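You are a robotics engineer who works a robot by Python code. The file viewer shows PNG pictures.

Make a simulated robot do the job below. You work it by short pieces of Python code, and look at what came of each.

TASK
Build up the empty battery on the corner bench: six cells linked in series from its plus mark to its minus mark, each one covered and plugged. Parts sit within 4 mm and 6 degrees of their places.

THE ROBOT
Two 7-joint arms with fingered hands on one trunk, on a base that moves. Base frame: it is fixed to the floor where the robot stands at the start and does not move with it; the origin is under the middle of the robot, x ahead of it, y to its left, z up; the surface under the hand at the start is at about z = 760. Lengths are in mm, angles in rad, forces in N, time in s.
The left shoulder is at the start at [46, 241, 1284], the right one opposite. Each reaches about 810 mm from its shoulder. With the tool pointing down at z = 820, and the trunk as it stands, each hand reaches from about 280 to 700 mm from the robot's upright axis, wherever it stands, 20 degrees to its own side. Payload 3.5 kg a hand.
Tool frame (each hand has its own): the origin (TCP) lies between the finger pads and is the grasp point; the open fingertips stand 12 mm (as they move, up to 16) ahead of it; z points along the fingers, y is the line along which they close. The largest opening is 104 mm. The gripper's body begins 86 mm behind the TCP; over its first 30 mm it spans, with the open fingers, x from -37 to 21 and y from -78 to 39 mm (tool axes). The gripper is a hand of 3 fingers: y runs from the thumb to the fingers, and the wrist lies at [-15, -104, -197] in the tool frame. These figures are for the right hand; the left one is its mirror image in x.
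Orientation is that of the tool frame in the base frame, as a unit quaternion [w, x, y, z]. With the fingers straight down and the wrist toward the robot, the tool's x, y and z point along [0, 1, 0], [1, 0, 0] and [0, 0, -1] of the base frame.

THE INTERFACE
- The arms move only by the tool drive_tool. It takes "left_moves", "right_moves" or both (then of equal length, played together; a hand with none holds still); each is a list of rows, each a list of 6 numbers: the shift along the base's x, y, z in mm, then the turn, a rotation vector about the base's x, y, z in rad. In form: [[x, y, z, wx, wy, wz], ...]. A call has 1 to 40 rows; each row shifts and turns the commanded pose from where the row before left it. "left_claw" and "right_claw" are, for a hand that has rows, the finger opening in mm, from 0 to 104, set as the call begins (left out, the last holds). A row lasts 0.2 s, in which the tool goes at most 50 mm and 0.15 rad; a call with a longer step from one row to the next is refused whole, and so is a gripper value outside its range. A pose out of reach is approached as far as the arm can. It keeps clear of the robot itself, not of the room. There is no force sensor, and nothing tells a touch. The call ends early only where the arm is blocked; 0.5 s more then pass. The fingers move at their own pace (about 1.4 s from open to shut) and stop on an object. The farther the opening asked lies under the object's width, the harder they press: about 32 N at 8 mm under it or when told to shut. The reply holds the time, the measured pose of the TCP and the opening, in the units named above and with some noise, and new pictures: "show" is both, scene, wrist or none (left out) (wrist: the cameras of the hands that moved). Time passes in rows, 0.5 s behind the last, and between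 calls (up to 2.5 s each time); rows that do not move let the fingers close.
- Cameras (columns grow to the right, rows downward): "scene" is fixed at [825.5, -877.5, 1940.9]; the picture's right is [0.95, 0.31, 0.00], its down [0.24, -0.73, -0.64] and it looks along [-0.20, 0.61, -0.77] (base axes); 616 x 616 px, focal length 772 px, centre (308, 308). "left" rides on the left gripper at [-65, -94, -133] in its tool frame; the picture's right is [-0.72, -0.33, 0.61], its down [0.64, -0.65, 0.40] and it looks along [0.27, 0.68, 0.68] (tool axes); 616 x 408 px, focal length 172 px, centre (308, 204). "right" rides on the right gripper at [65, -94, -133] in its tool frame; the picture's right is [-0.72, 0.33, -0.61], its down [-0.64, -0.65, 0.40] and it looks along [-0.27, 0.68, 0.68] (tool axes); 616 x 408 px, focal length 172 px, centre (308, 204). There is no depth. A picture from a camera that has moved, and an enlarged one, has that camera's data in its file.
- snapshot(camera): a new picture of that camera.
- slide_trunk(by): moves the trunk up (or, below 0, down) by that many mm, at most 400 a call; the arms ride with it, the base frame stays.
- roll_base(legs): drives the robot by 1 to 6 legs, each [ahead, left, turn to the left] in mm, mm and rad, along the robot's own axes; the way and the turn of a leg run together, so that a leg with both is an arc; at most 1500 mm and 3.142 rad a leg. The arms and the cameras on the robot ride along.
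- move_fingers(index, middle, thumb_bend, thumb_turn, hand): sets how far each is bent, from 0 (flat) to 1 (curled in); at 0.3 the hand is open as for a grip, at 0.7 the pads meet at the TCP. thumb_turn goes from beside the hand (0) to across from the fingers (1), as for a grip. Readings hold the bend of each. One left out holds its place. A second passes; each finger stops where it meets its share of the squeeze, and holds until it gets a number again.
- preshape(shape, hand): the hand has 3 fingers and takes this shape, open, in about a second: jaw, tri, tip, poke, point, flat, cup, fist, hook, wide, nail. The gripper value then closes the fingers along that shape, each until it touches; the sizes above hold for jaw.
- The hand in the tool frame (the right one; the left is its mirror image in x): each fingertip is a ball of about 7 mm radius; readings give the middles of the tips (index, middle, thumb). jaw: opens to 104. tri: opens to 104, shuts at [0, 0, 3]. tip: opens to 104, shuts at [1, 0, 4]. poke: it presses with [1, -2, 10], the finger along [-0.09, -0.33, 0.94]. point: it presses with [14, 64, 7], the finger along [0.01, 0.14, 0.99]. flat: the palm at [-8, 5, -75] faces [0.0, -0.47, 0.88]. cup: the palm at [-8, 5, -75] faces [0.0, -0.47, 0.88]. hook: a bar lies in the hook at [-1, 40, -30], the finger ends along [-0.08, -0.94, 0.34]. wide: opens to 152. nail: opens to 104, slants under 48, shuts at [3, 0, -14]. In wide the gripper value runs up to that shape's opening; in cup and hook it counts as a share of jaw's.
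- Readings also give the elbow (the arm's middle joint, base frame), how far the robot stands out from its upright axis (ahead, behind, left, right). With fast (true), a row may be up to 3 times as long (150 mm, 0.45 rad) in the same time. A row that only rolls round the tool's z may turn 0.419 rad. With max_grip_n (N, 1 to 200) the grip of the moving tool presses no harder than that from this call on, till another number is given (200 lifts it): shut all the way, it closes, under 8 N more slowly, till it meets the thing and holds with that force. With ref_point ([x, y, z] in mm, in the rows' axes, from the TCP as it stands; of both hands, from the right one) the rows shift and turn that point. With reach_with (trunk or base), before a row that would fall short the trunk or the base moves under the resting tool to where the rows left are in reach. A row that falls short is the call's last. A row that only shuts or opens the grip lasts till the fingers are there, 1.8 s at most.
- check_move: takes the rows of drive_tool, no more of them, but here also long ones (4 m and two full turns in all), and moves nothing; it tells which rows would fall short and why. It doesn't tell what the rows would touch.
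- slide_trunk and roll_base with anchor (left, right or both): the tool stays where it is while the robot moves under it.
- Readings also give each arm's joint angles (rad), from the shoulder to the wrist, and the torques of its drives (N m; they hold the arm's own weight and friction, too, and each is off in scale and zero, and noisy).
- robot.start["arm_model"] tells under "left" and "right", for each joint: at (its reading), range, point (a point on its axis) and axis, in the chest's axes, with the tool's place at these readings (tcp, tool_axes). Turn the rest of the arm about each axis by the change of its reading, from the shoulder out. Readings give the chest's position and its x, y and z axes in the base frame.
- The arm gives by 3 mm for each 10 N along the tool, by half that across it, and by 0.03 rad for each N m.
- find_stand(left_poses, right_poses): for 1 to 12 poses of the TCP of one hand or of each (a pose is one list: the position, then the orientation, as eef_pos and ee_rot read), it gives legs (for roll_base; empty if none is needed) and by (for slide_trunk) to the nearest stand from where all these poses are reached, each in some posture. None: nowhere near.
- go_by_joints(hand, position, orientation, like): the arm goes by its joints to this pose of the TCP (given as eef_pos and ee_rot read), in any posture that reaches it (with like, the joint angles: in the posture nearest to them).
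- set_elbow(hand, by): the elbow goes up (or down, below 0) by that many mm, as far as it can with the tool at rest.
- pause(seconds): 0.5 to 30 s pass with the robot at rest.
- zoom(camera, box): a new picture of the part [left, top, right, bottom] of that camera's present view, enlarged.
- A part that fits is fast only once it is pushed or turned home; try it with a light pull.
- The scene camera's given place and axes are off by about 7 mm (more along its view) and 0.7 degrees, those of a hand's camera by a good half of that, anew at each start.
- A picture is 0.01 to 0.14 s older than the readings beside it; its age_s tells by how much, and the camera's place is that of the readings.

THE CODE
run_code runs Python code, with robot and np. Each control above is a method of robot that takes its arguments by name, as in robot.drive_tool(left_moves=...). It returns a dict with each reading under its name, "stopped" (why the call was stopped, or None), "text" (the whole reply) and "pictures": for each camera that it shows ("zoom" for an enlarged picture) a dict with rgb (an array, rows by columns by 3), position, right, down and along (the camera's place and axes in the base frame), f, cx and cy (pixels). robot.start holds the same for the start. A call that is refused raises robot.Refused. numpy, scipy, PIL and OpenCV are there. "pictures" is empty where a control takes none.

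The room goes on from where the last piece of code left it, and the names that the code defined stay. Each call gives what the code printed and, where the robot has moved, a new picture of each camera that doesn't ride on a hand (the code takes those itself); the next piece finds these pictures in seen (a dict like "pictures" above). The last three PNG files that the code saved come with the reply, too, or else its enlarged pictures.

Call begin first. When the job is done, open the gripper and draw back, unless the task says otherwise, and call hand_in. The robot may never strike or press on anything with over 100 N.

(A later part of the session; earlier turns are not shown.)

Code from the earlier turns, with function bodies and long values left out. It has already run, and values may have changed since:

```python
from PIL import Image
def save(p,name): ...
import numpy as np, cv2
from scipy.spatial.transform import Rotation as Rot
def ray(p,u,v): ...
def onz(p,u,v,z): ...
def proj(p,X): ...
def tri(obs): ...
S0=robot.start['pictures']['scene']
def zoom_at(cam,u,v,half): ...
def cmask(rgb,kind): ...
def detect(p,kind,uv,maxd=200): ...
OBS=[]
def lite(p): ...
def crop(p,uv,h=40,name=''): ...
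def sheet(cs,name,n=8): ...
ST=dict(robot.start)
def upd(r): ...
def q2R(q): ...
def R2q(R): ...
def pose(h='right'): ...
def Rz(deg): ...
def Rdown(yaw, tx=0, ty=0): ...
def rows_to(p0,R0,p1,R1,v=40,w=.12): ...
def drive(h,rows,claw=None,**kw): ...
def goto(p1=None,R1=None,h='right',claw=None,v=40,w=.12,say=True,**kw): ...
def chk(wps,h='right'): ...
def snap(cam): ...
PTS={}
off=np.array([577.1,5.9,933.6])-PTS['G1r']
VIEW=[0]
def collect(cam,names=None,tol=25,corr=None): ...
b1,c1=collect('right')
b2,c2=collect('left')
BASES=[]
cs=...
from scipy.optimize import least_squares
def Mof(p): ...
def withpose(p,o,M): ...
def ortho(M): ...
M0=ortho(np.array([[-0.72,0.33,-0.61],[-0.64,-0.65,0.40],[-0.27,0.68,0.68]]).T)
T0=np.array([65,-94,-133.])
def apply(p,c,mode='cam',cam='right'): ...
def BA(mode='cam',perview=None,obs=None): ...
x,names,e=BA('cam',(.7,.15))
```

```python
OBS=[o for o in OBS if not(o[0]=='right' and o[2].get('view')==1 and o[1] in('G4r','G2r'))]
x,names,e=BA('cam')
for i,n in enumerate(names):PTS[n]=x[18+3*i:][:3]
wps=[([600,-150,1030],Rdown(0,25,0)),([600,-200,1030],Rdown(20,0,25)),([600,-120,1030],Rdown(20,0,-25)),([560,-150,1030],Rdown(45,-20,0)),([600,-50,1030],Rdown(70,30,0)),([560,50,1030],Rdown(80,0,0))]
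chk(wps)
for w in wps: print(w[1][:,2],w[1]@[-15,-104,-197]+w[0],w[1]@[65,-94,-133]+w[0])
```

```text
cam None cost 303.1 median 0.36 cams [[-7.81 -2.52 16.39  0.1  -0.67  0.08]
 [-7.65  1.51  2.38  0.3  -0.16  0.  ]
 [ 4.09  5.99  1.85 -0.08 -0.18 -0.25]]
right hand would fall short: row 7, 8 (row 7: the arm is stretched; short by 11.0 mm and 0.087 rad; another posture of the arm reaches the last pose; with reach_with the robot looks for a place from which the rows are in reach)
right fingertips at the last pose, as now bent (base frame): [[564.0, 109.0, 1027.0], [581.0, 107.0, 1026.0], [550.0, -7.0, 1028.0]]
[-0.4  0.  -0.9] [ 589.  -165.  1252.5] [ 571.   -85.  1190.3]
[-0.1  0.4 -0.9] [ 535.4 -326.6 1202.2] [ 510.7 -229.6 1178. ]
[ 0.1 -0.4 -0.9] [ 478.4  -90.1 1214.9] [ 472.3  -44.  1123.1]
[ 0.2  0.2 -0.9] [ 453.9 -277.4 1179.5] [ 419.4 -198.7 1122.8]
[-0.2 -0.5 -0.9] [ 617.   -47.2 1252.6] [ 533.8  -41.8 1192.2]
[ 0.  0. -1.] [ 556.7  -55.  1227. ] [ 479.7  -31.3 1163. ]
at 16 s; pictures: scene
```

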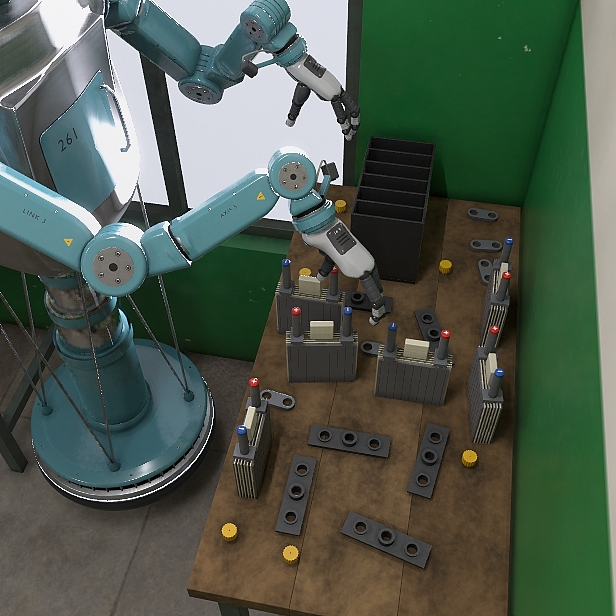

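```python
wps[4]=([540,-80,1030],Rdown(60,25,0))
cs=[];BASES=[]
for wp in wps:
    goto(*wp);upd(robot.pause(seconds=.5));b,c=collect('right');cs+=c;BASES.append(b)
sheet(cs,'s.png',12)
Image.fromarray(np.vstack([np.hstack([b['rgb'] for b in BASES[i:i+2]]) for i in (0,2,4)])).save('v.png')
def BA(mode='cam',perview=None,obs=None,fscale=False):
    obs=obs or OBS
    names=sorted({o[1] for o in obs});views=sorted({o[2]['view'] for o in obs if o[0]!='scene'})
    nv=len(views) if perview else 0
    x0=np.r_[np.zeros(21),np.concatenate([PTS[n] for n in names]),np.zeros(6*nv)]
    ci=np.array([{'scene':0,'right':1,'left':2}[o[0]] for o in obs]);pi=np.array([names.index(o[1]) for o in obs])
    vi=np.array([views.index(o[2]['view']) if o[0]!='scene' else -1 for o in obs])
    qs=[apply(o[2],np.zeros(6),mode,o[0]) for o in obs];O=np.array([q['position'] for q in qs]);Ms=np.array([Mof(q) for q in qs])
    nuv=np.array([[(o[3][0]-o[2]['cx'])/o[2]['f'],(o[3][1]-o[2]['cy'])/o[2]['f']] for o in obs])
    g=np.array([n[0]=='G' for n in names]);W=np.ones(len(obs))
    def res(x,raw=False):
        c=x[:18].reshape(3,6)[ci].copy();P=x[21:21+3*len(names)].reshape(-1,3);pv=x[21+3*len(names):].reshape(-1,6)
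        if perview: c+=np.vstack([pv,np.zeros(6)])[vi]
        Xc=np.einsum('nij,ni->nj',Ms,P[pi]-O)-c[:,:3];Xc=Rot.from_rotvec(np.radians(c[:,3:])).inv().apply(Xc)
        out=Xc[:,:2]*(1+x[18:21][ci])[:,None]-nuv*Xc[:,2:]
        if raw: return out
        pri=np.r_[x[:3]/10,x[3:6]/.7,x[6:9]/4,x[9:12]/.4,x[12:15]/4,x[15:18]/.4,x[18:21]/(.01 if fscale else 1e-6)]
        e=[(out*W[:,None]).ravel()/.2,pri,(P[g,2]-P[g,2].mean())/.1,(P[~g,2]-P[~g,2].mean())/.1]
        if perview: e.append((pv/np.array([perview[0]]*3+[perview[1]]*3)).ravel())
        return np.concatenate(e)
    for it in range(4):
        s=least_squares(res,x0,x_scale='jac');x0=s.x
        e=np.linalg.norm(res(s.x,True),axis=1);W=1/np.sqrt(1+(e/.6)**2)
    with np.printoptions(precision=2):
        print(mode,perview,'cost',round(s.cost,1),'median',np.median(e).round(2),'f',(s.x[18:21]*100),'zpost',s.x[21:21+3*len(names)].reshape(-1,3)[g,2].mean());print(s.x[:18].reshape(3,6))
        if perview: print('pv rms',s.x[21+3*len(names):].reshape(-1,6).std(0))
    return s.x,names,e
for mode in('cam','tcp'):
    BA(mode);BA(mode,fscale=True);x,names,e=BA(mode,(.7,.15))
```

```text
right at [ 599.1 -147.7 1030.3] err [-0.9  2.3  0.3] rot err 0.26 deg open 103.6 t 18.1
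right at [ 600.4 -201.4 1030. ] err [ 0.4 -1.4  0. ] rot err 0.64 deg open 103.6 t 20.3
right at [ 599.3 -119.4 1031.3] err [-0.7  0.6  1.3] rot err 0.56 deg open 103.6 t 22.9
right at [ 560.4 -149.8 1030.1] err [0.4 0.2 0.1] rot err 0.44 deg open 103.6 t 25.3
right at [ 540.2  -79.  1031.7] err [0.2 1.  1.7] rot err 0.17 deg open 103.6 t 27.7
right at [ 560.6   51.1 1028.9] err [ 0.6  1.1 -1.1] rot err 0.24 deg open 103.6 t 29.7
cam None cost 289.4 median 0.35 f [ 0. -0. -0.] zpost 948.9577338184187
[[-9.14  4.31 11.92  0.7  -0.61  0.1 ]
 [-1.26 -2.91 -4.67  0.29 -0.12  0.01]
 [-0.5   1.46 -4.51 -0.01 -0.27 -0.38]]
cam None cost 287.8 median 0.36 f [ 0.15 -0.11 -0.49] zpost 948.9656838148204
[[-9.11  4.45 10.03  0.7  -0.61  0.1 ]
 [-1.23 -2.95 -4.33  0.28 -0.12  0.01]
 [-0.94  1.15 -3.93 -0.13 -0.24 -0.38]]
cam (0.7, 0.15) cost 35.8 median 0.04 f [ 0. -0. -0.] zpost 948.2096255702296
[[-7.9   4.51 13.91  0.68 -0.65  0.12]
 [-1.57 -2.89 -3.63  0.24 -0.13 -0.01]
 [-0.03  1.28 -3.11  0.01 -0.2  -0.33]]
pv rms [0.4  0.36 0.46 0.03 0.04 0.04]
tcp None cost 340.9 median 0.47 f [ 0.  0. -0.] zpost 948.1641117176582
[[-10.36   4.47  14.61   0.71  -0.52   0.13]
 [ -2.45  -2.64  -4.27   0.39   0.09   0.13]
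 [ -0.86   1.83  -2.8    0.03  -0.26  -0.33]]
tcp None cost 338.2 median 0.47 f [ 0.42  0.12 -0.07] zpost 948.1243926695101
[[-10.66   4.95   9.72   0.73  -0.5    0.14]
 [ -2.52  -2.64  -4.59   0.39   0.1    0.13]
 [ -0.93   1.88  -2.58   0.02  -0.24  -0.34]]
tcp (0.7, 0.15) cost 39.3 median 0.04 f [ 0. -0. -0.] zpost 947.7376079278088
[[-8.15  3.81 13.23  0.68 -0.6   0.17]
 [-2.47 -2.96 -4.29  0.35  0.07  0.15]
 [-1.51  2.36 -2.21  0.04 -0.18 -0.29]]
pv rms [0.56 0.26 0.36 0.06 0.05 0.07]
at 30 s; pictures: scene, s.png, v.png
```

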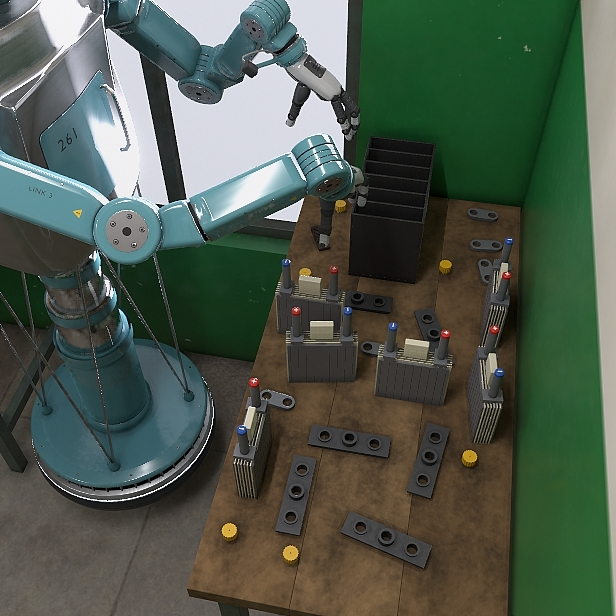

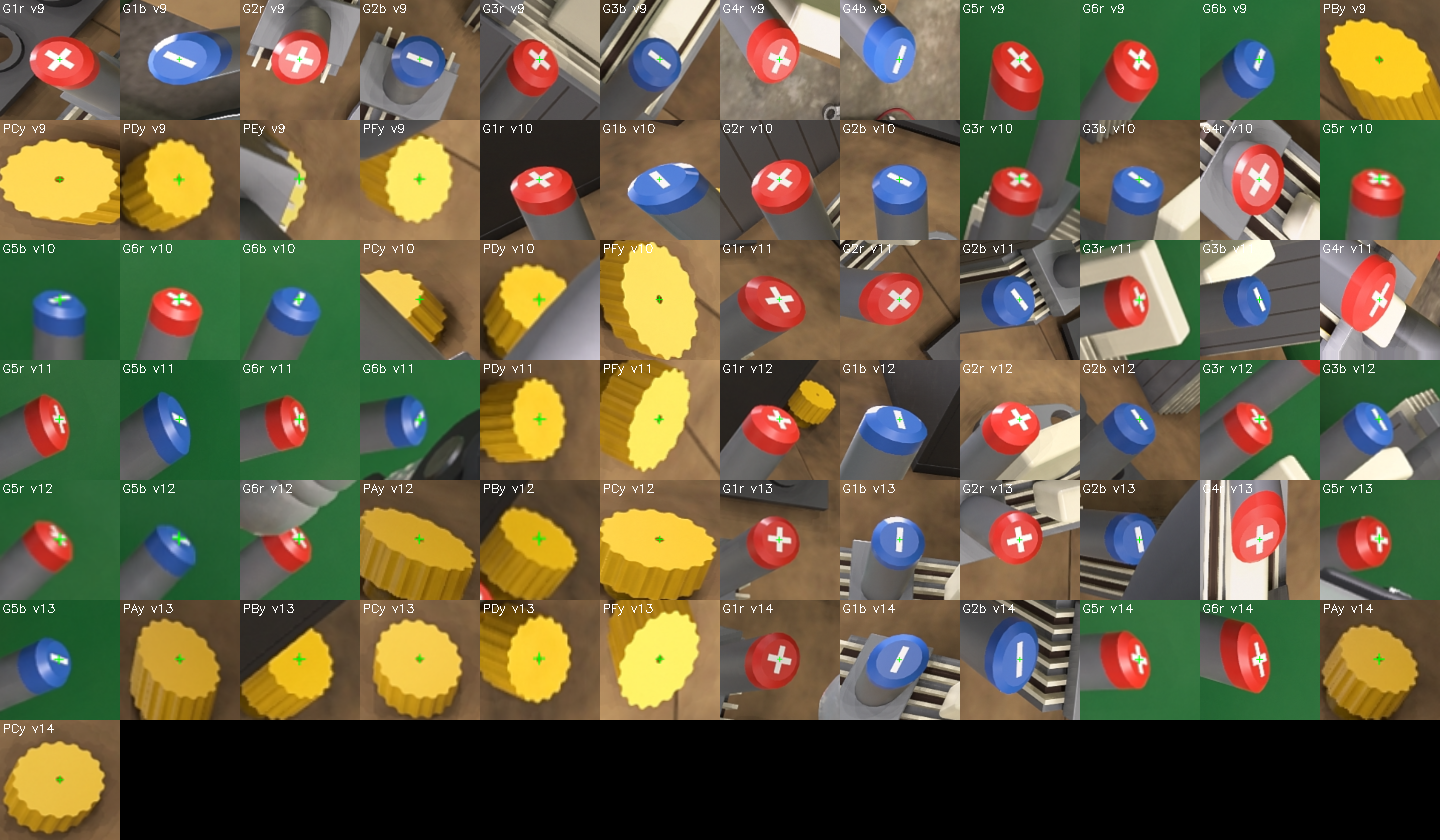

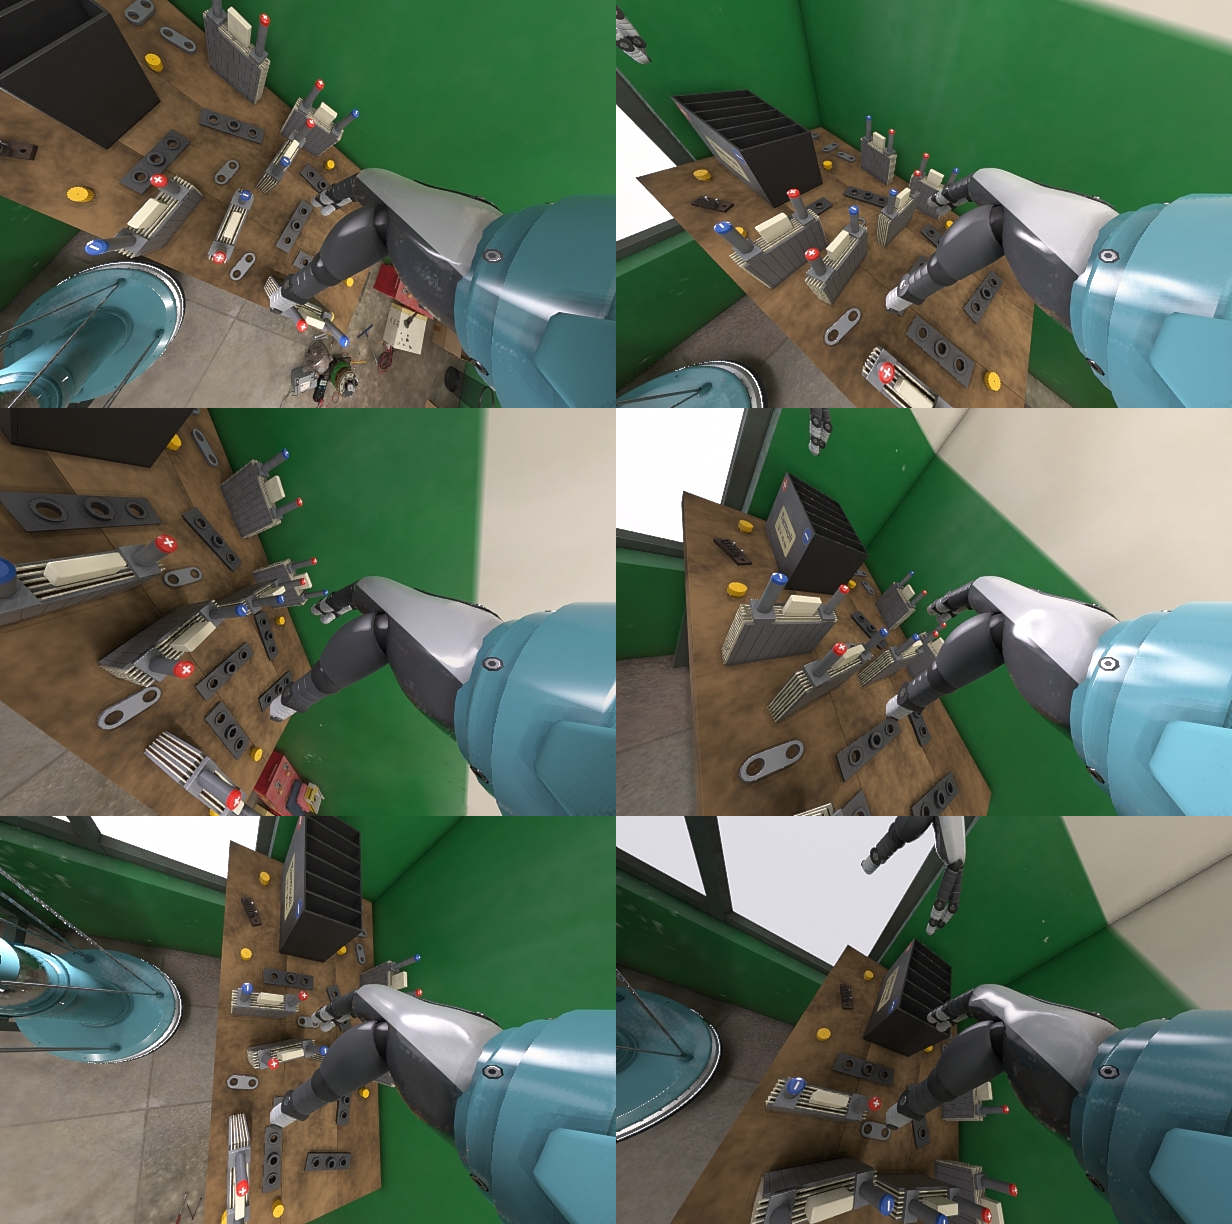

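```python
xt,_,_=BA('tcp',(.6,.1));x,names,e=BA('cam',(.6,.1))
CAL={'scene':x[:6],'right':x[6:12],'left':x[12:18]};CALT=xt[6:12]
for i,n in enumerate(names):PTS[n]=x[21+3*i:][:3];print(n,PTS[n])
# true mount of right camera in tool frame
MT=M0@Rot.from_rotvec(np.radians(CALT[3:])).as_matrix();TT=T0+M0@CALT[:3];print(TT)
def cor(p,cam): return apply(p,CAL[cam],'cam',cam)
SC=cor(S0,'scene')
def look(cam,X,rad,base=None):
    """calibrated enlarged picture around the point X (radius rad mm)"""
    if cam=='scene': pc=SC
    else:
        base=base or snap(cam);pc=cor(base,cam)
    X=np.asarray(X,float);z=(X-pc['position'])@pc['along'];u,v=proj(pc,X)
    k=np.linalg.norm(X-pc['position'])/z
    half=max(51.4 if cam=='scene' else 34,min(204,pc['f']*rad/z*k))
    p=zoom_at(cam,u,v,half)
    if cam!='scene': p['tcp'],p['R']=base['tcp'],base['R']
    return cor(p,cam)
def grid(p,name,step=50,scale=1.5):
    im=cv2.resize(p['rgb'],None,fx=scale,fy=scale,interpolation=cv2.INTER_CUBIC)
    Image.fromarray(im).save(name)
def rect(p,C,ex,ey,w,h,res=4,ticks=10,gam=1.):
    """picture of the plane through C, ex to the right, ey up; w x h mm"""
    C,ex,ey=[np.asarray(a,float) for a in(C,ex,ey)]
    W,H=int(w*res),int(h*res);a=(np.arange(W)+.5-W/2)/res;b=-(np.arange(H)+.5-H/2)/res
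    X=C+a[None,:,None]*ex+b[:,None,None]*ey;uv=proj(p,X)-.5
    im=cv2.remap(p['rgb'],uv[...,0].astype(np.float32),uv[...,1].astype(np.float32),cv2.INTER_CUBIC)
    if gam!=1: im=(255*(im/255.)**gam).astype(np.uint8)
    if ticks:
        for t in np.arange(-(w/2//ticks)*ticks,w/2,ticks):
            u=int(W/2+t*res);cv2.line(im,(u,0),(u,7),(255,255,0),1);cv2.line(im,(u,H-8),(u,H),(255,255,0),1)
            if ticks*res>=28 or t%(2*ticks)==0: cv2.putText(im,'%d'%t,(u-8,18),0,.33,(255,255,0),1)
        for t in np.arange(-(h/2//ticks)*ticks,h/2,ticks):
            v=int(H/2-t*res);cv2.line(im,(0,v),(7,v),(255,255,0),1);cv2.line(im,(W-8,v),(W,v),(255,255,0),1);cv2.putText(im,'%d'%t,(9,v+3),0,.33,(255,255,0),1)
    return im
def ex_ey(yaw): return Rz(yaw)[:,0],Rz(yaw)[:,1]
def put(im,name): Image.fromarray(im).save(name)
zc=look('scene',[630,280,915],110);grid(zc,'a.png',scale=1.5)
bR=snap('right');hc=look('right',[630,270,900],150,bR);grid(hc,'b.png',scale=2)
G=(PTS['G2r']+PTS['G2b'])/2;ex=PTS['G2b']-PTS['G2r'];print(np.linalg.norm(ex));ex/=np.linalg.norm(ex);ey=np.cross([0,0,1],ex)
pg=look('scene',G-[0,0,95],110)
put(np.hstack([rect(pg,[G[0],G[1],850]-ey*d,ex,[0,0,1],150,220,3) for d in(0,6,15)]),'c.png')
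```

```text
tcp (0.6, 0.1) cost 46.1 median 0.05 f [ 0. -0. -0.] zpost 947.7575857516282
[[-7.87  3.78 13.22  0.68 -0.62  0.16]
 [-2.46 -2.95 -4.32  0.36  0.06  0.14]
 [-1.46  2.42 -2.33  0.03 -0.2  -0.32]]
pv rms [0.54 0.25 0.36 0.06 0.05 0.07]
cam (0.6, 0.1) cost 39.8 median 0.04 f [ 0. -0. -0.] zpost 948.2298537050405
[[-7.78  4.51 13.91  0.68 -0.66  0.12]
 [-1.57 -2.88 -3.67  0.25 -0.13 -0.01]
 [ 0.    1.31 -3.19  0.   -0.22 -0.36]]
pv rms [0.4  0.34 0.46 0.02 0.04 0.03]
G1b [475.6  -0.2 948.2]
G1r [560.8   9.7 948.2]
G2b [610.  -72.9 948.2]
G2r [ 528.6 -100.1  948.2]
G3b [689.8 -82.4 948.3]
G3r [774.9 -71.5 948.3]
G4b [ 526.2 -340.9  948.2]
G4r [ 513.3 -256.1  948.2]
G5b [839.3 173.1 948.2]
G5r [848.3  87.8 948.2]
G6b [ 869.7 -121.2  948.2]
G6r [848.3 -38.1 948.2]
PAy [474.3 347.4 784.6]
PBy [731.  237.6 784.6]
PCy [465.8 128.8 784.6]
PDy [ 859.4 -183.6  784.6]
PEy [ 527.  -428.7  784.6]
PFy [ 630.2 -433.4  784.5]
[  69.8  -95.8 -135.6]
85.81330463203703
at 30 s; pictures: a.png, b.png, c.png
```

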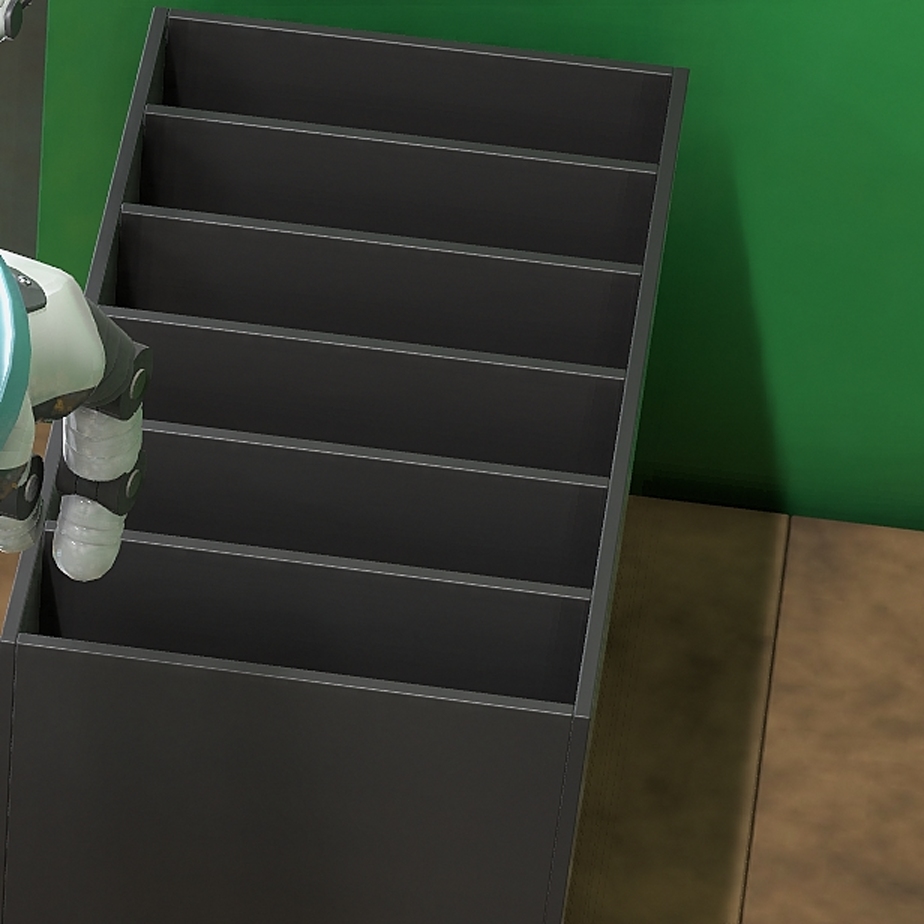

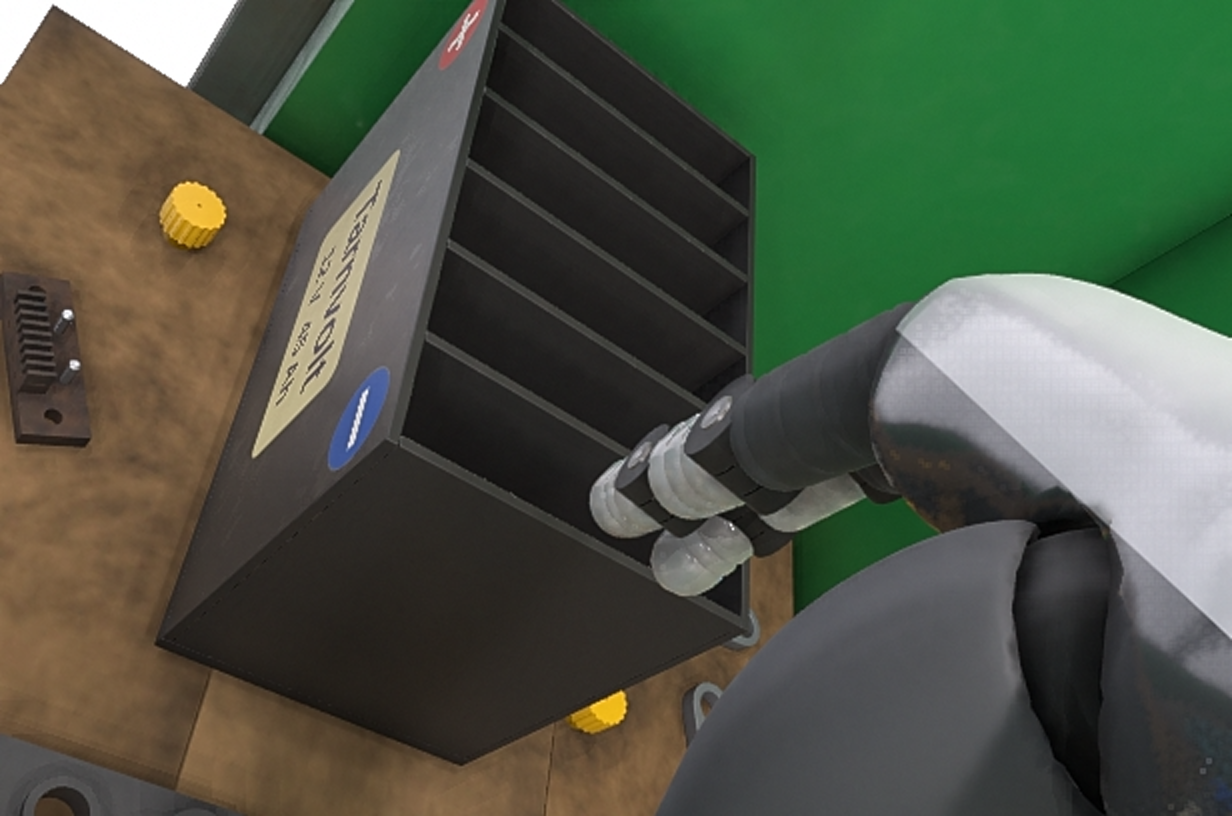

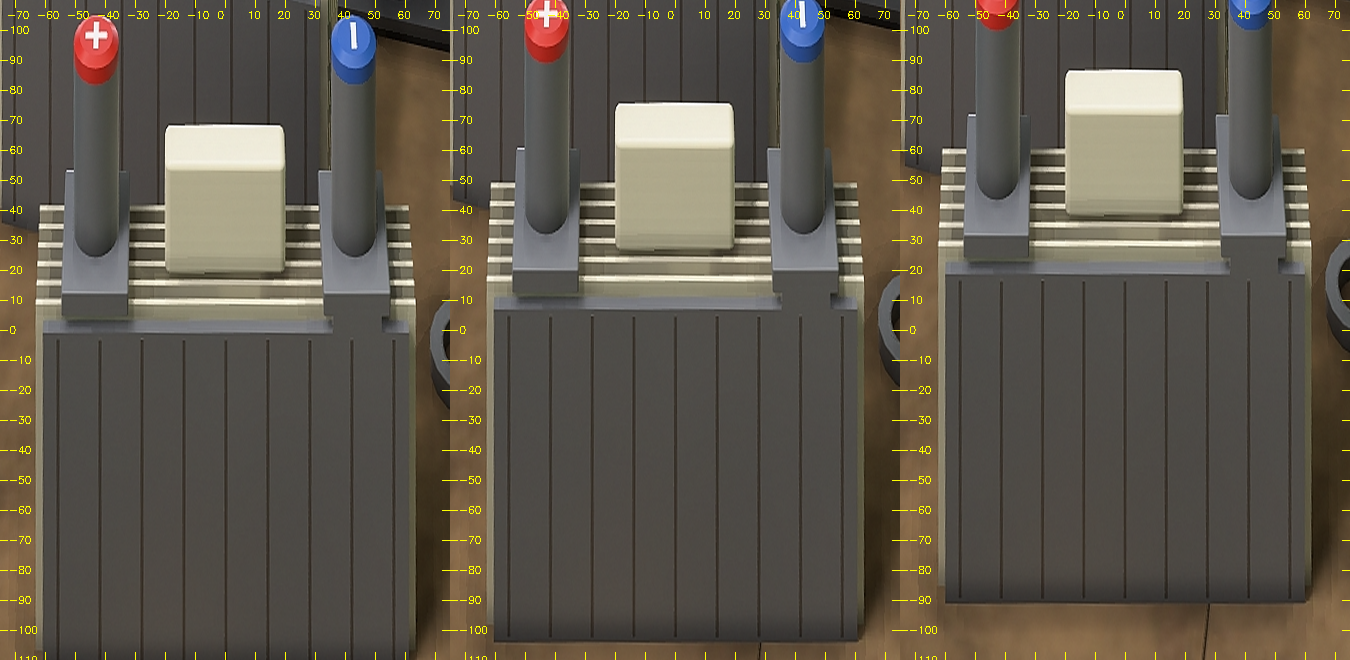

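```python
print('NL',tri([(zc,-1/1.5,641/1.5),(hc,391/2,441/2)]))
print('NR',tri([(zc,589/1.5,717/1.5),(hc,749/2,621/2)]))
print('FR',tri([(zc,689/1.5,69/1.5),(hc,756/2,156/2)]))
print('bottom',onz(hc,156/2,641/2,759.5),onz(hc,461/2,765/2,759.5))
print('table corner',onz(hc,53/2,5/2,759.5))
X,_=tri([(zc,689/1.5,69/1.5),(hc,756/2,156/2)]);zt=X[2]
FL=onz(zc,155/1.5,8/1.5,zt);FR=onz(zc,689/1.5,69/1.5,zt);NR=onz(zc,589/1.5,717/1.5,zt);print(FL,FR,NR)
CC=(FL+NR)/2;cyaw=np.degrees(np.arctan2(*(FR-NR)[[1,0]]))-90;print(CC,cyaw)
ex,ey=ex_ey(cyaw)
put(np.hstack([rect(zc,CC,ex,ey,170,290,3.5,gam=.6),rect(hc,CC,ex,ey,170,290,3.5,gam=.6)]),'a.png')
```

```text
NL (array([545.8, 167.5, 932.6]), [0.4, 0.4])
NR (array([681.2, 189. , 929.3]), [1.4, 1.4])
FR (array([652.4, 426.8, 930.5]), [0.3, 0.3])
bottom [545.6 172.4 759.5] [682.3 187.4 759.5]
table corner [377.4 424.3 759.5]
[516.7 409.7 930.5] [652.6 426.4 930.5] [681.3 185.8 930.5]
[599.  297.7 930.5] 6.817534265220814
at 30 s; pictures: a.png
```

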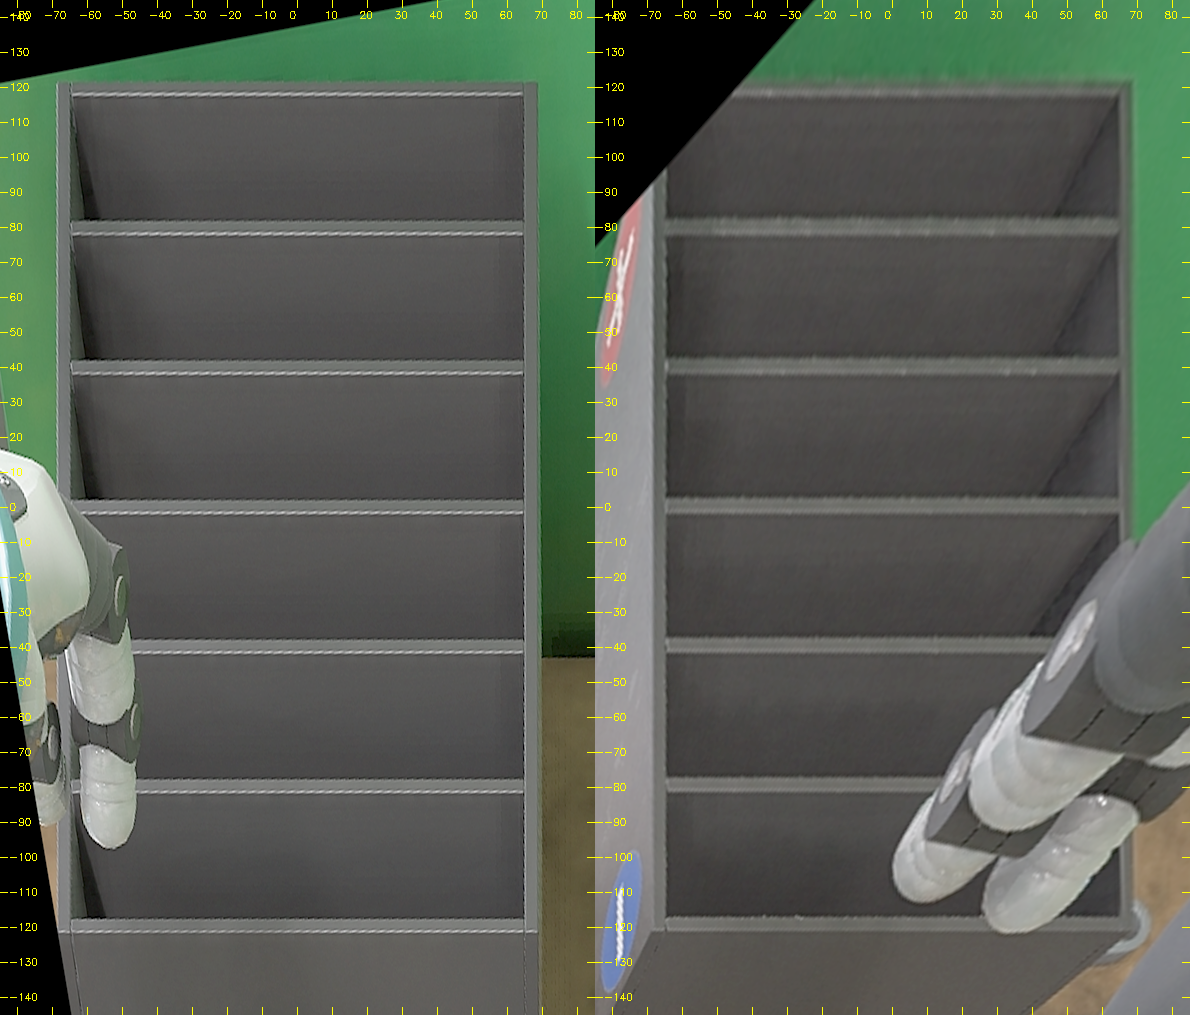

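```python
CC=np.array([599.0,297.9,930.3]);CY=6.82;EX,EY=ex_ey(CY);EZ=np.array([0,0,1.])
def c2b(x,y,z): return np.array([*(CC+x*EX+y*EY)[:2],z])
def b2c(P): d=np.asarray(P,float)-CC;return np.array([d@EX,d@EY,P[2]])
goto([600,-200,1030],Rdown(30));goto([650,-330,1000],Rdown(10))
chk([([600,250,1043],Rdown(0))],'left')
goto([600,250,1043],Rdown(0),h='left');print(ST['left_elbow'],ST['stands out'])
bL=snap('left');grid(bL,'a.png',scale=2)
pl=look('left',c2b(0,-100,850),90,bL);pl2=dict(pl);pl2['rgb']=(255*(pl['rgb']/255.)**.5).astype(np.uint8);grid(pl2,'b.png',scale=2);print(b2c(pl['position']))
```

```text
right at [ 599.2 -200.6 1028.4] err [-0.8 -0.6 -1.6] rot err 0.55 deg open 103.6 t 32.2
right at [ 648.7 -330.4 1002.2] err [-1.3 -0.4  2.2] rot err 0.54 deg open 103.6 t 33.5
every row is in reach
left fingertips at the last pose, as now bent (base frame): [[657.0, 244.0, 1040.0], [658.0, 261.0, 1039.0], [540.0, 250.0, 1041.0]]
left at [ 598.8  250.2 1043.6] err [-1.2  0.2  0.6] rot err 0.30 deg open 103.7 t 34.8
[267.1, 328.3, 1091.4] [727.0, 240.0, 390.0, 458.0]
[-110.7 -100.7 1177.6]
at 35 s; pictures: scene, a.png, b.png
```

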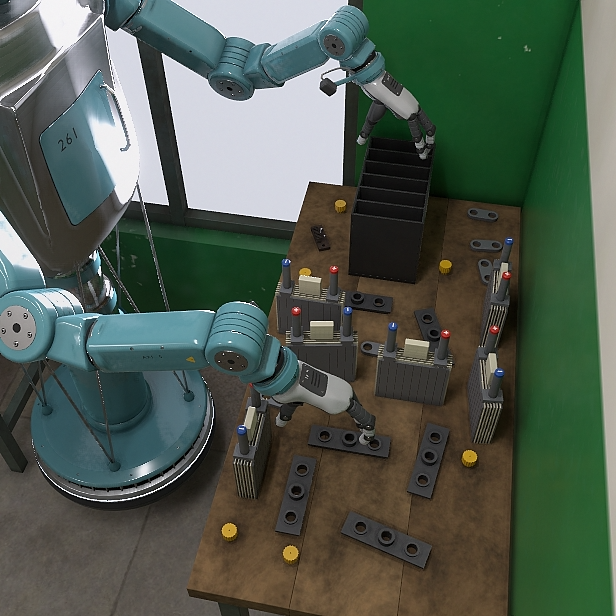

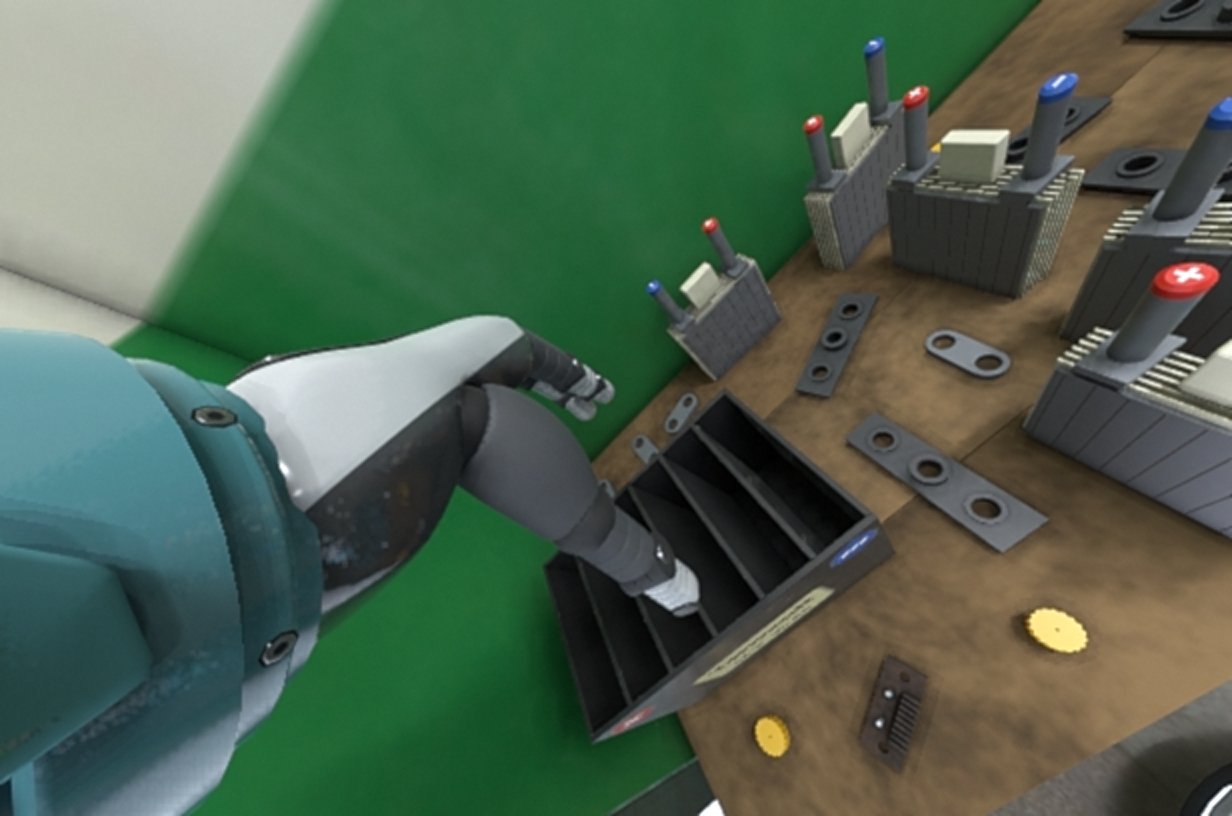

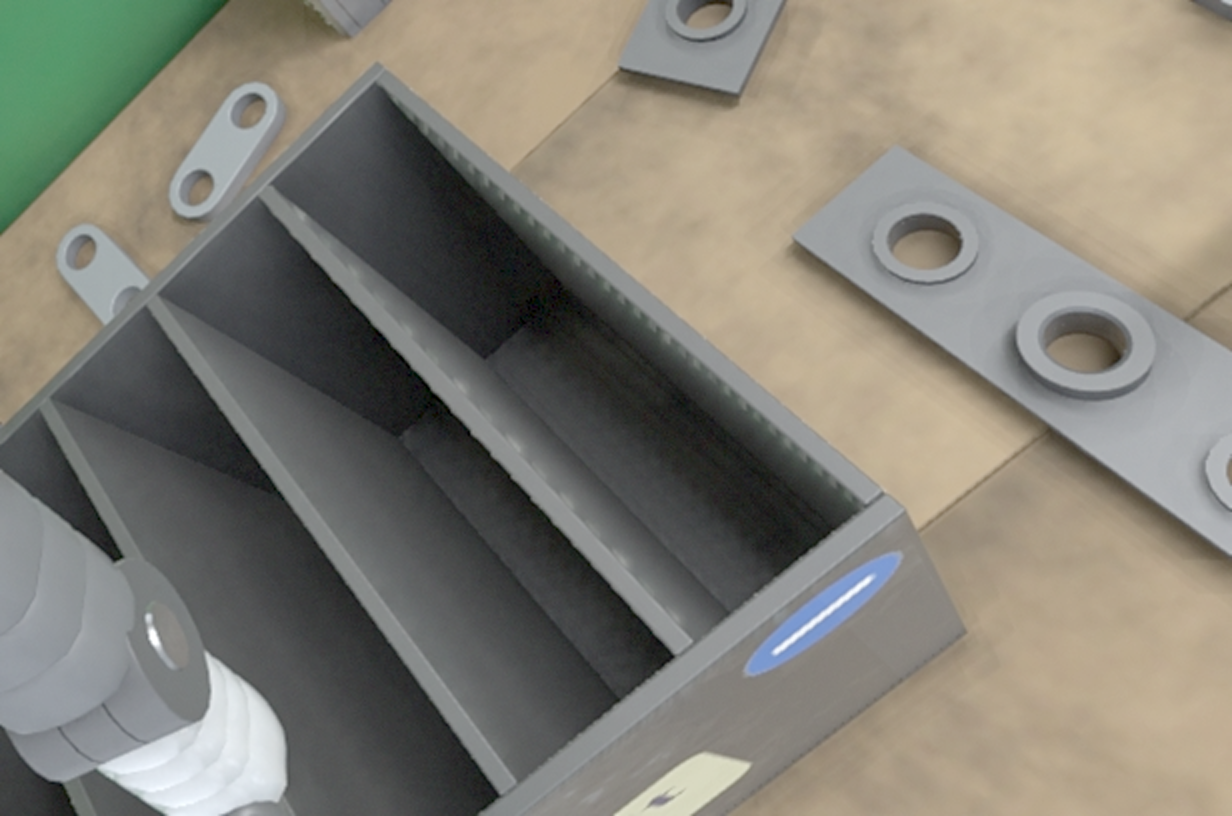

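```python
def oncx(p,u,v,x):
    o,d=ray(p,u,v);t=(x-(o-CC)@EX)/(d@EX);return b2c(o+t*d)
print(oncx(pl,200,218.5,65),oncx(pl,242.5,178.5,65),'rim',oncx(pl,378/2,63/2,69),oncx(pl,965/2,632/2,-69))
bR=snap('right');print(bR['position'])
cv=onz(SC,296,494,768);print(cv)
p1=look('right',cv,75,bR);p2=look('scene',cv,75)
lk=onz(SC,277,400,764);p3=look('right',lk,45,bR);p4=look('scene',lk,45)
p5=look('right',PTS['PFy'],30,bR);p6=look('right',PTS['PBy'],30,bR)
put(np.vstack([p1['rgb'],p3['rgb'],p6['rgb']]),'a.png');put(np.hstack([p2['rgb'],p4['rgb']]),'b.png');grid(bR,'c.png',scale=2)
```

```text
[ 65.  -42.1 769.7] [ 65.  -82.3 772.3] rim [  69.  -120.8  929.5] [ -69.  -120.2  772.8]
[ 546.  -281.9 1135.2]
[ 603.  -330.3  768. ]
at 35 s; pictures: a.png, b.png, c.png
```

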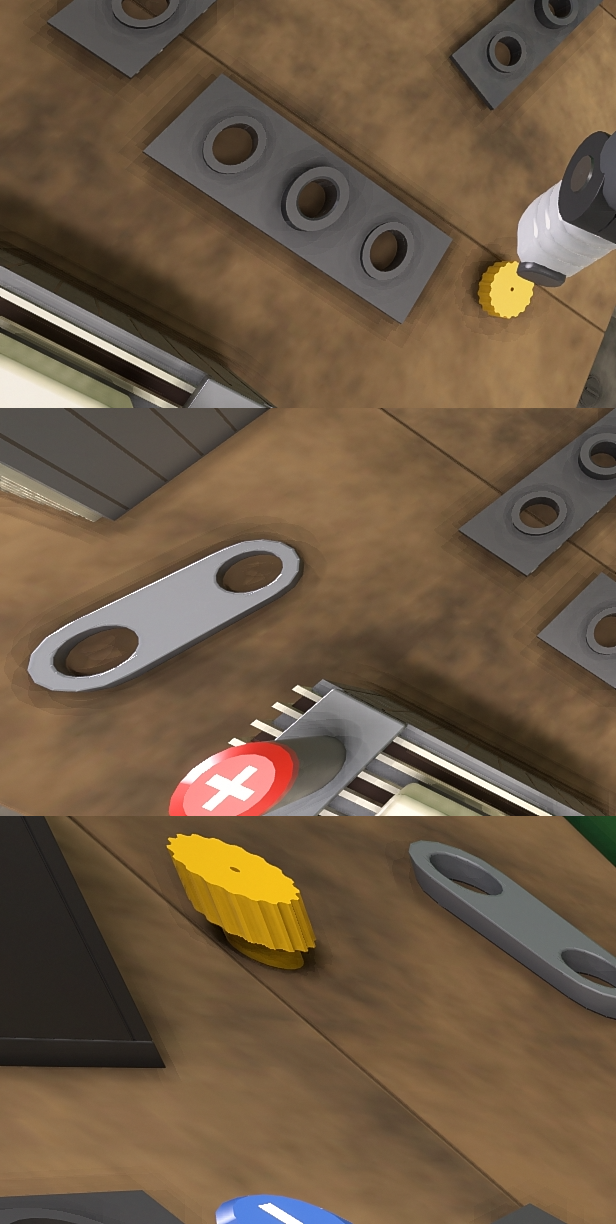

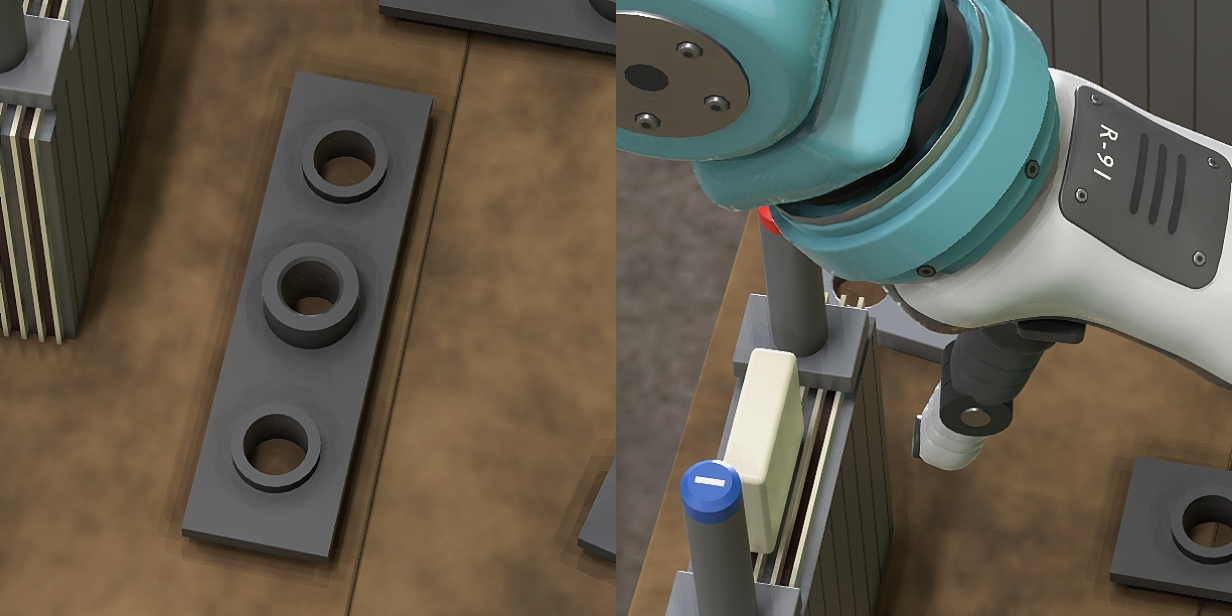

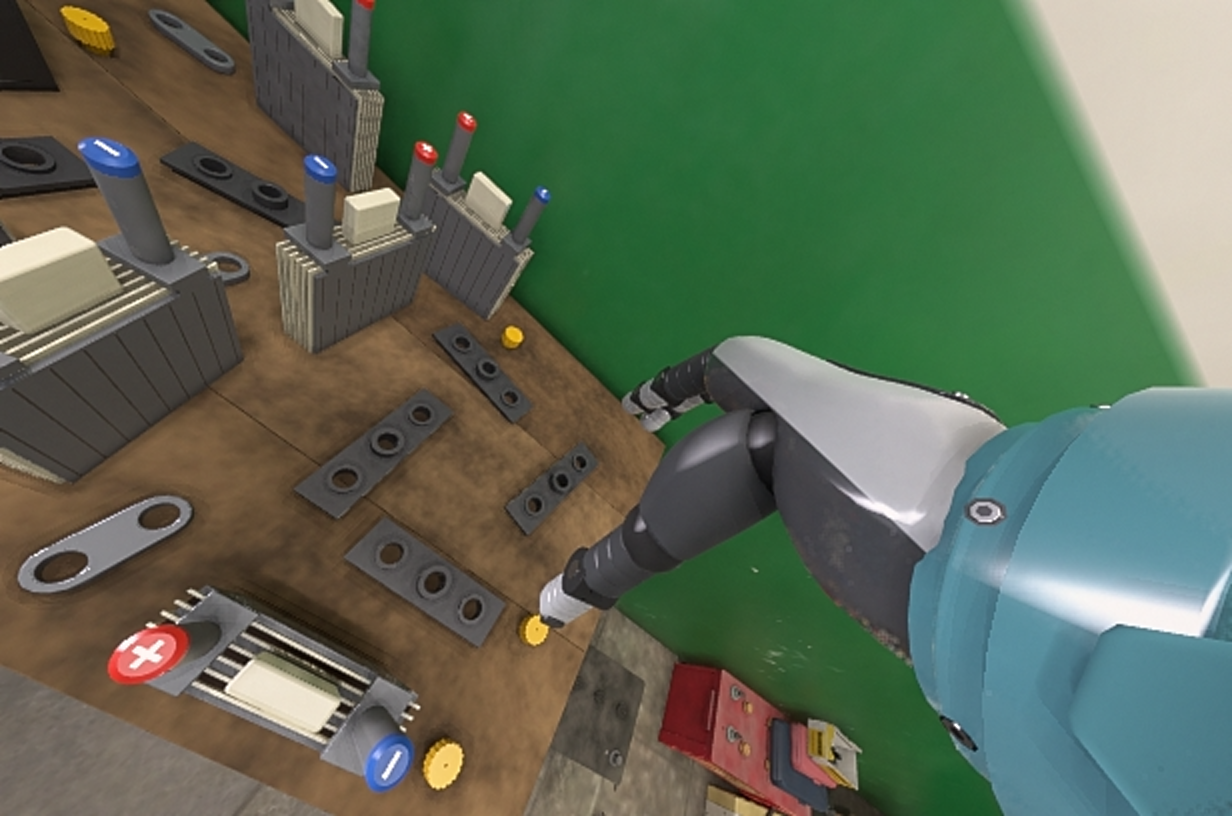

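```python
for n,a,b in [('c1',(220,74),(432,97)),('c2',(143,152),(297,72)),('c3',(452,240),(328,556)),('c4',(402,323),(182,533)),('mid',(319,197),(311,284)),('o1',(235,144),(344,157)),('o2',(387,248),(276,446))]:
    print(n,tri([(p1,*a),(p2,*b)]))
X=tri([(p1,319,197),(p2,311,284)])[0];a=tri([(p1,235,144),(p2,344,157)])[0];b=tri([(p1,387,248),(p2,276,446)])[0]
ex=(a-b);ex[2]=0;ex/=np.linalg.norm(ex);ey=np.cross(EZ,ex)
put(np.vstack([rect(p2,[X[0],X[1],z],ex,ey,160,60,6,gam=.7) for z in (X[2],a[2],768)]+[rect(p3,[lk[0],lk[1],766],*ex_ey(8),160,60,6)]),'a.png')
```

```text
c1 (array([ 615.9, -259.8,  770.3]), [0.4, 0.4])
c2 (array([ 577.6, -264.6,  771.3]), [0.2, 0.2])
c3 (array([ 631.5, -396.6,  771.2]), [0.2, 0.2])
c4 (array([ 593.2, -401.4,  769.2]), [0.6, 0.6])
mid (array([ 604.8, -330.3,  783.3]), [0.5, 0.5])
o1 (array([ 599.6, -287.8,  775.8]), [0.5, 0.5])
o2 (array([ 609.6, -372.4,  773.2]), [0.9, 0.9])
at 35 s; pictures: a.png
```

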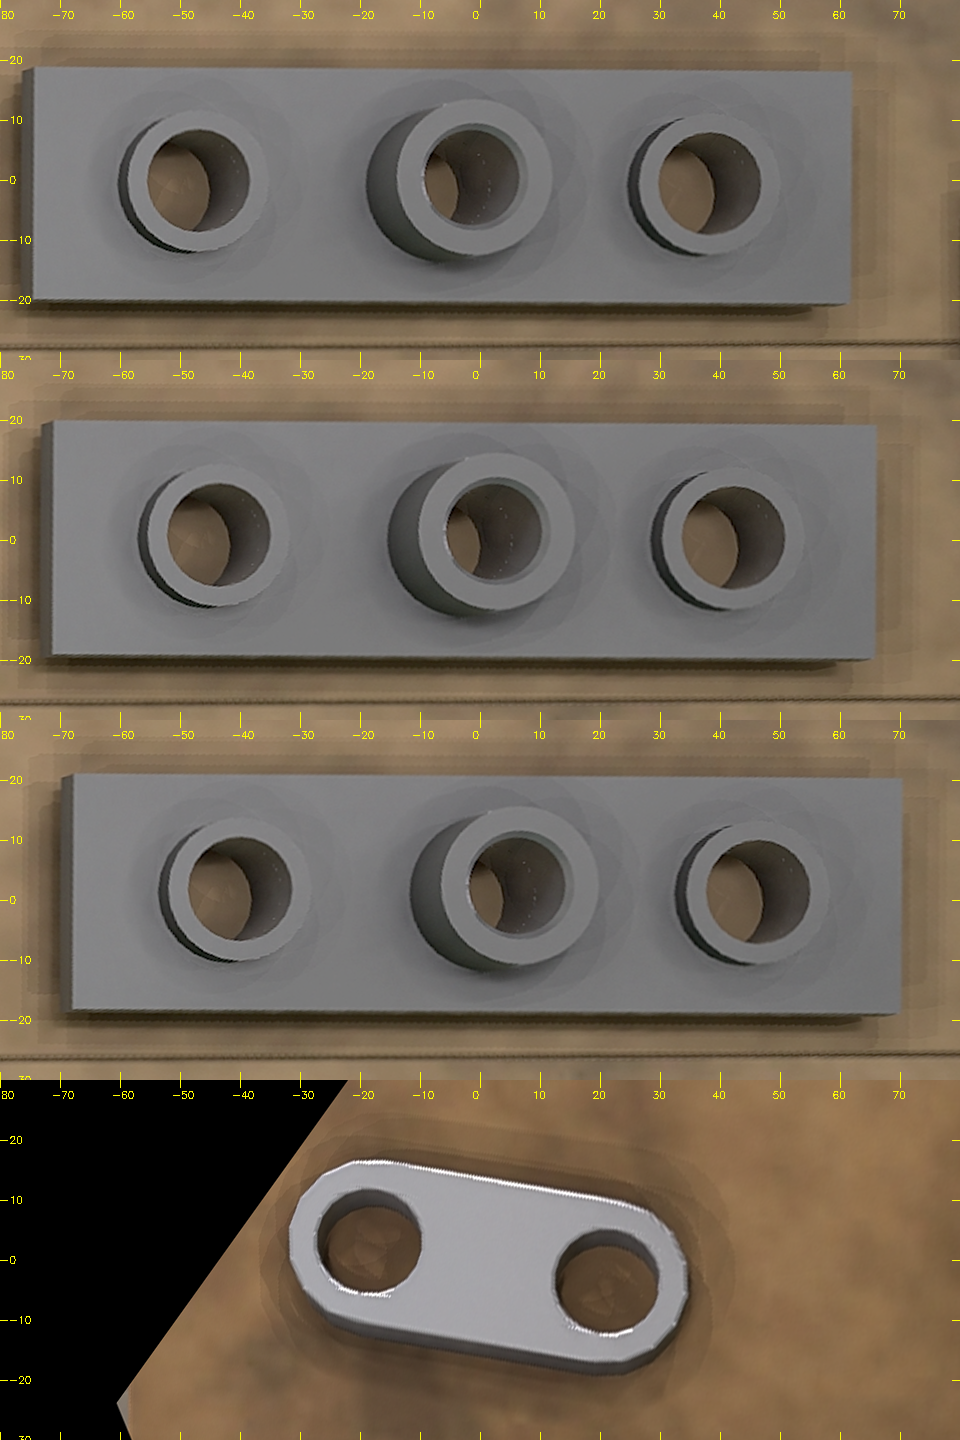

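```python
B5=cor(BASES[5],'right');B3=cor(BASES[3],'right');B4=cor(BASES[4],'right')
X,e=tri([(SC,499,48),(B5,430,124),(B3,1004-616,492-408)]);print('speck',X,e,b2c(X))
print('table corners',b2c(onz(SC,310,182,759.5)),b2c(onz(SC,520,207,759.5)),b2c(onz(SC,189,590,759.5)))
p=cor(zoom_at('scene',250,200,130),'scene');grid(p,'a.png');pa=p
p=cor(zoom_at('scene',500,120,116),'scene');grid(p,'b.png');pb=p
put(np.vstack([cv2.resize(BASES[i]['rgb'],None,fx=2,fy=2,interpolation=cv2.INTER_CUBIC) for i in (3,5)]),'c.png')
```

```text
speck [ 724.2  180.  1231.6] [72.4, 129.5, 107.1] [ 110.3 -131.9 1231.6]
table corners [-203.7  150.5  759.5] [271.2 155.4 759.5] [-197.7 -806.7  759.5]
at 35 s; pictures: a.png, b.png, c.png
```

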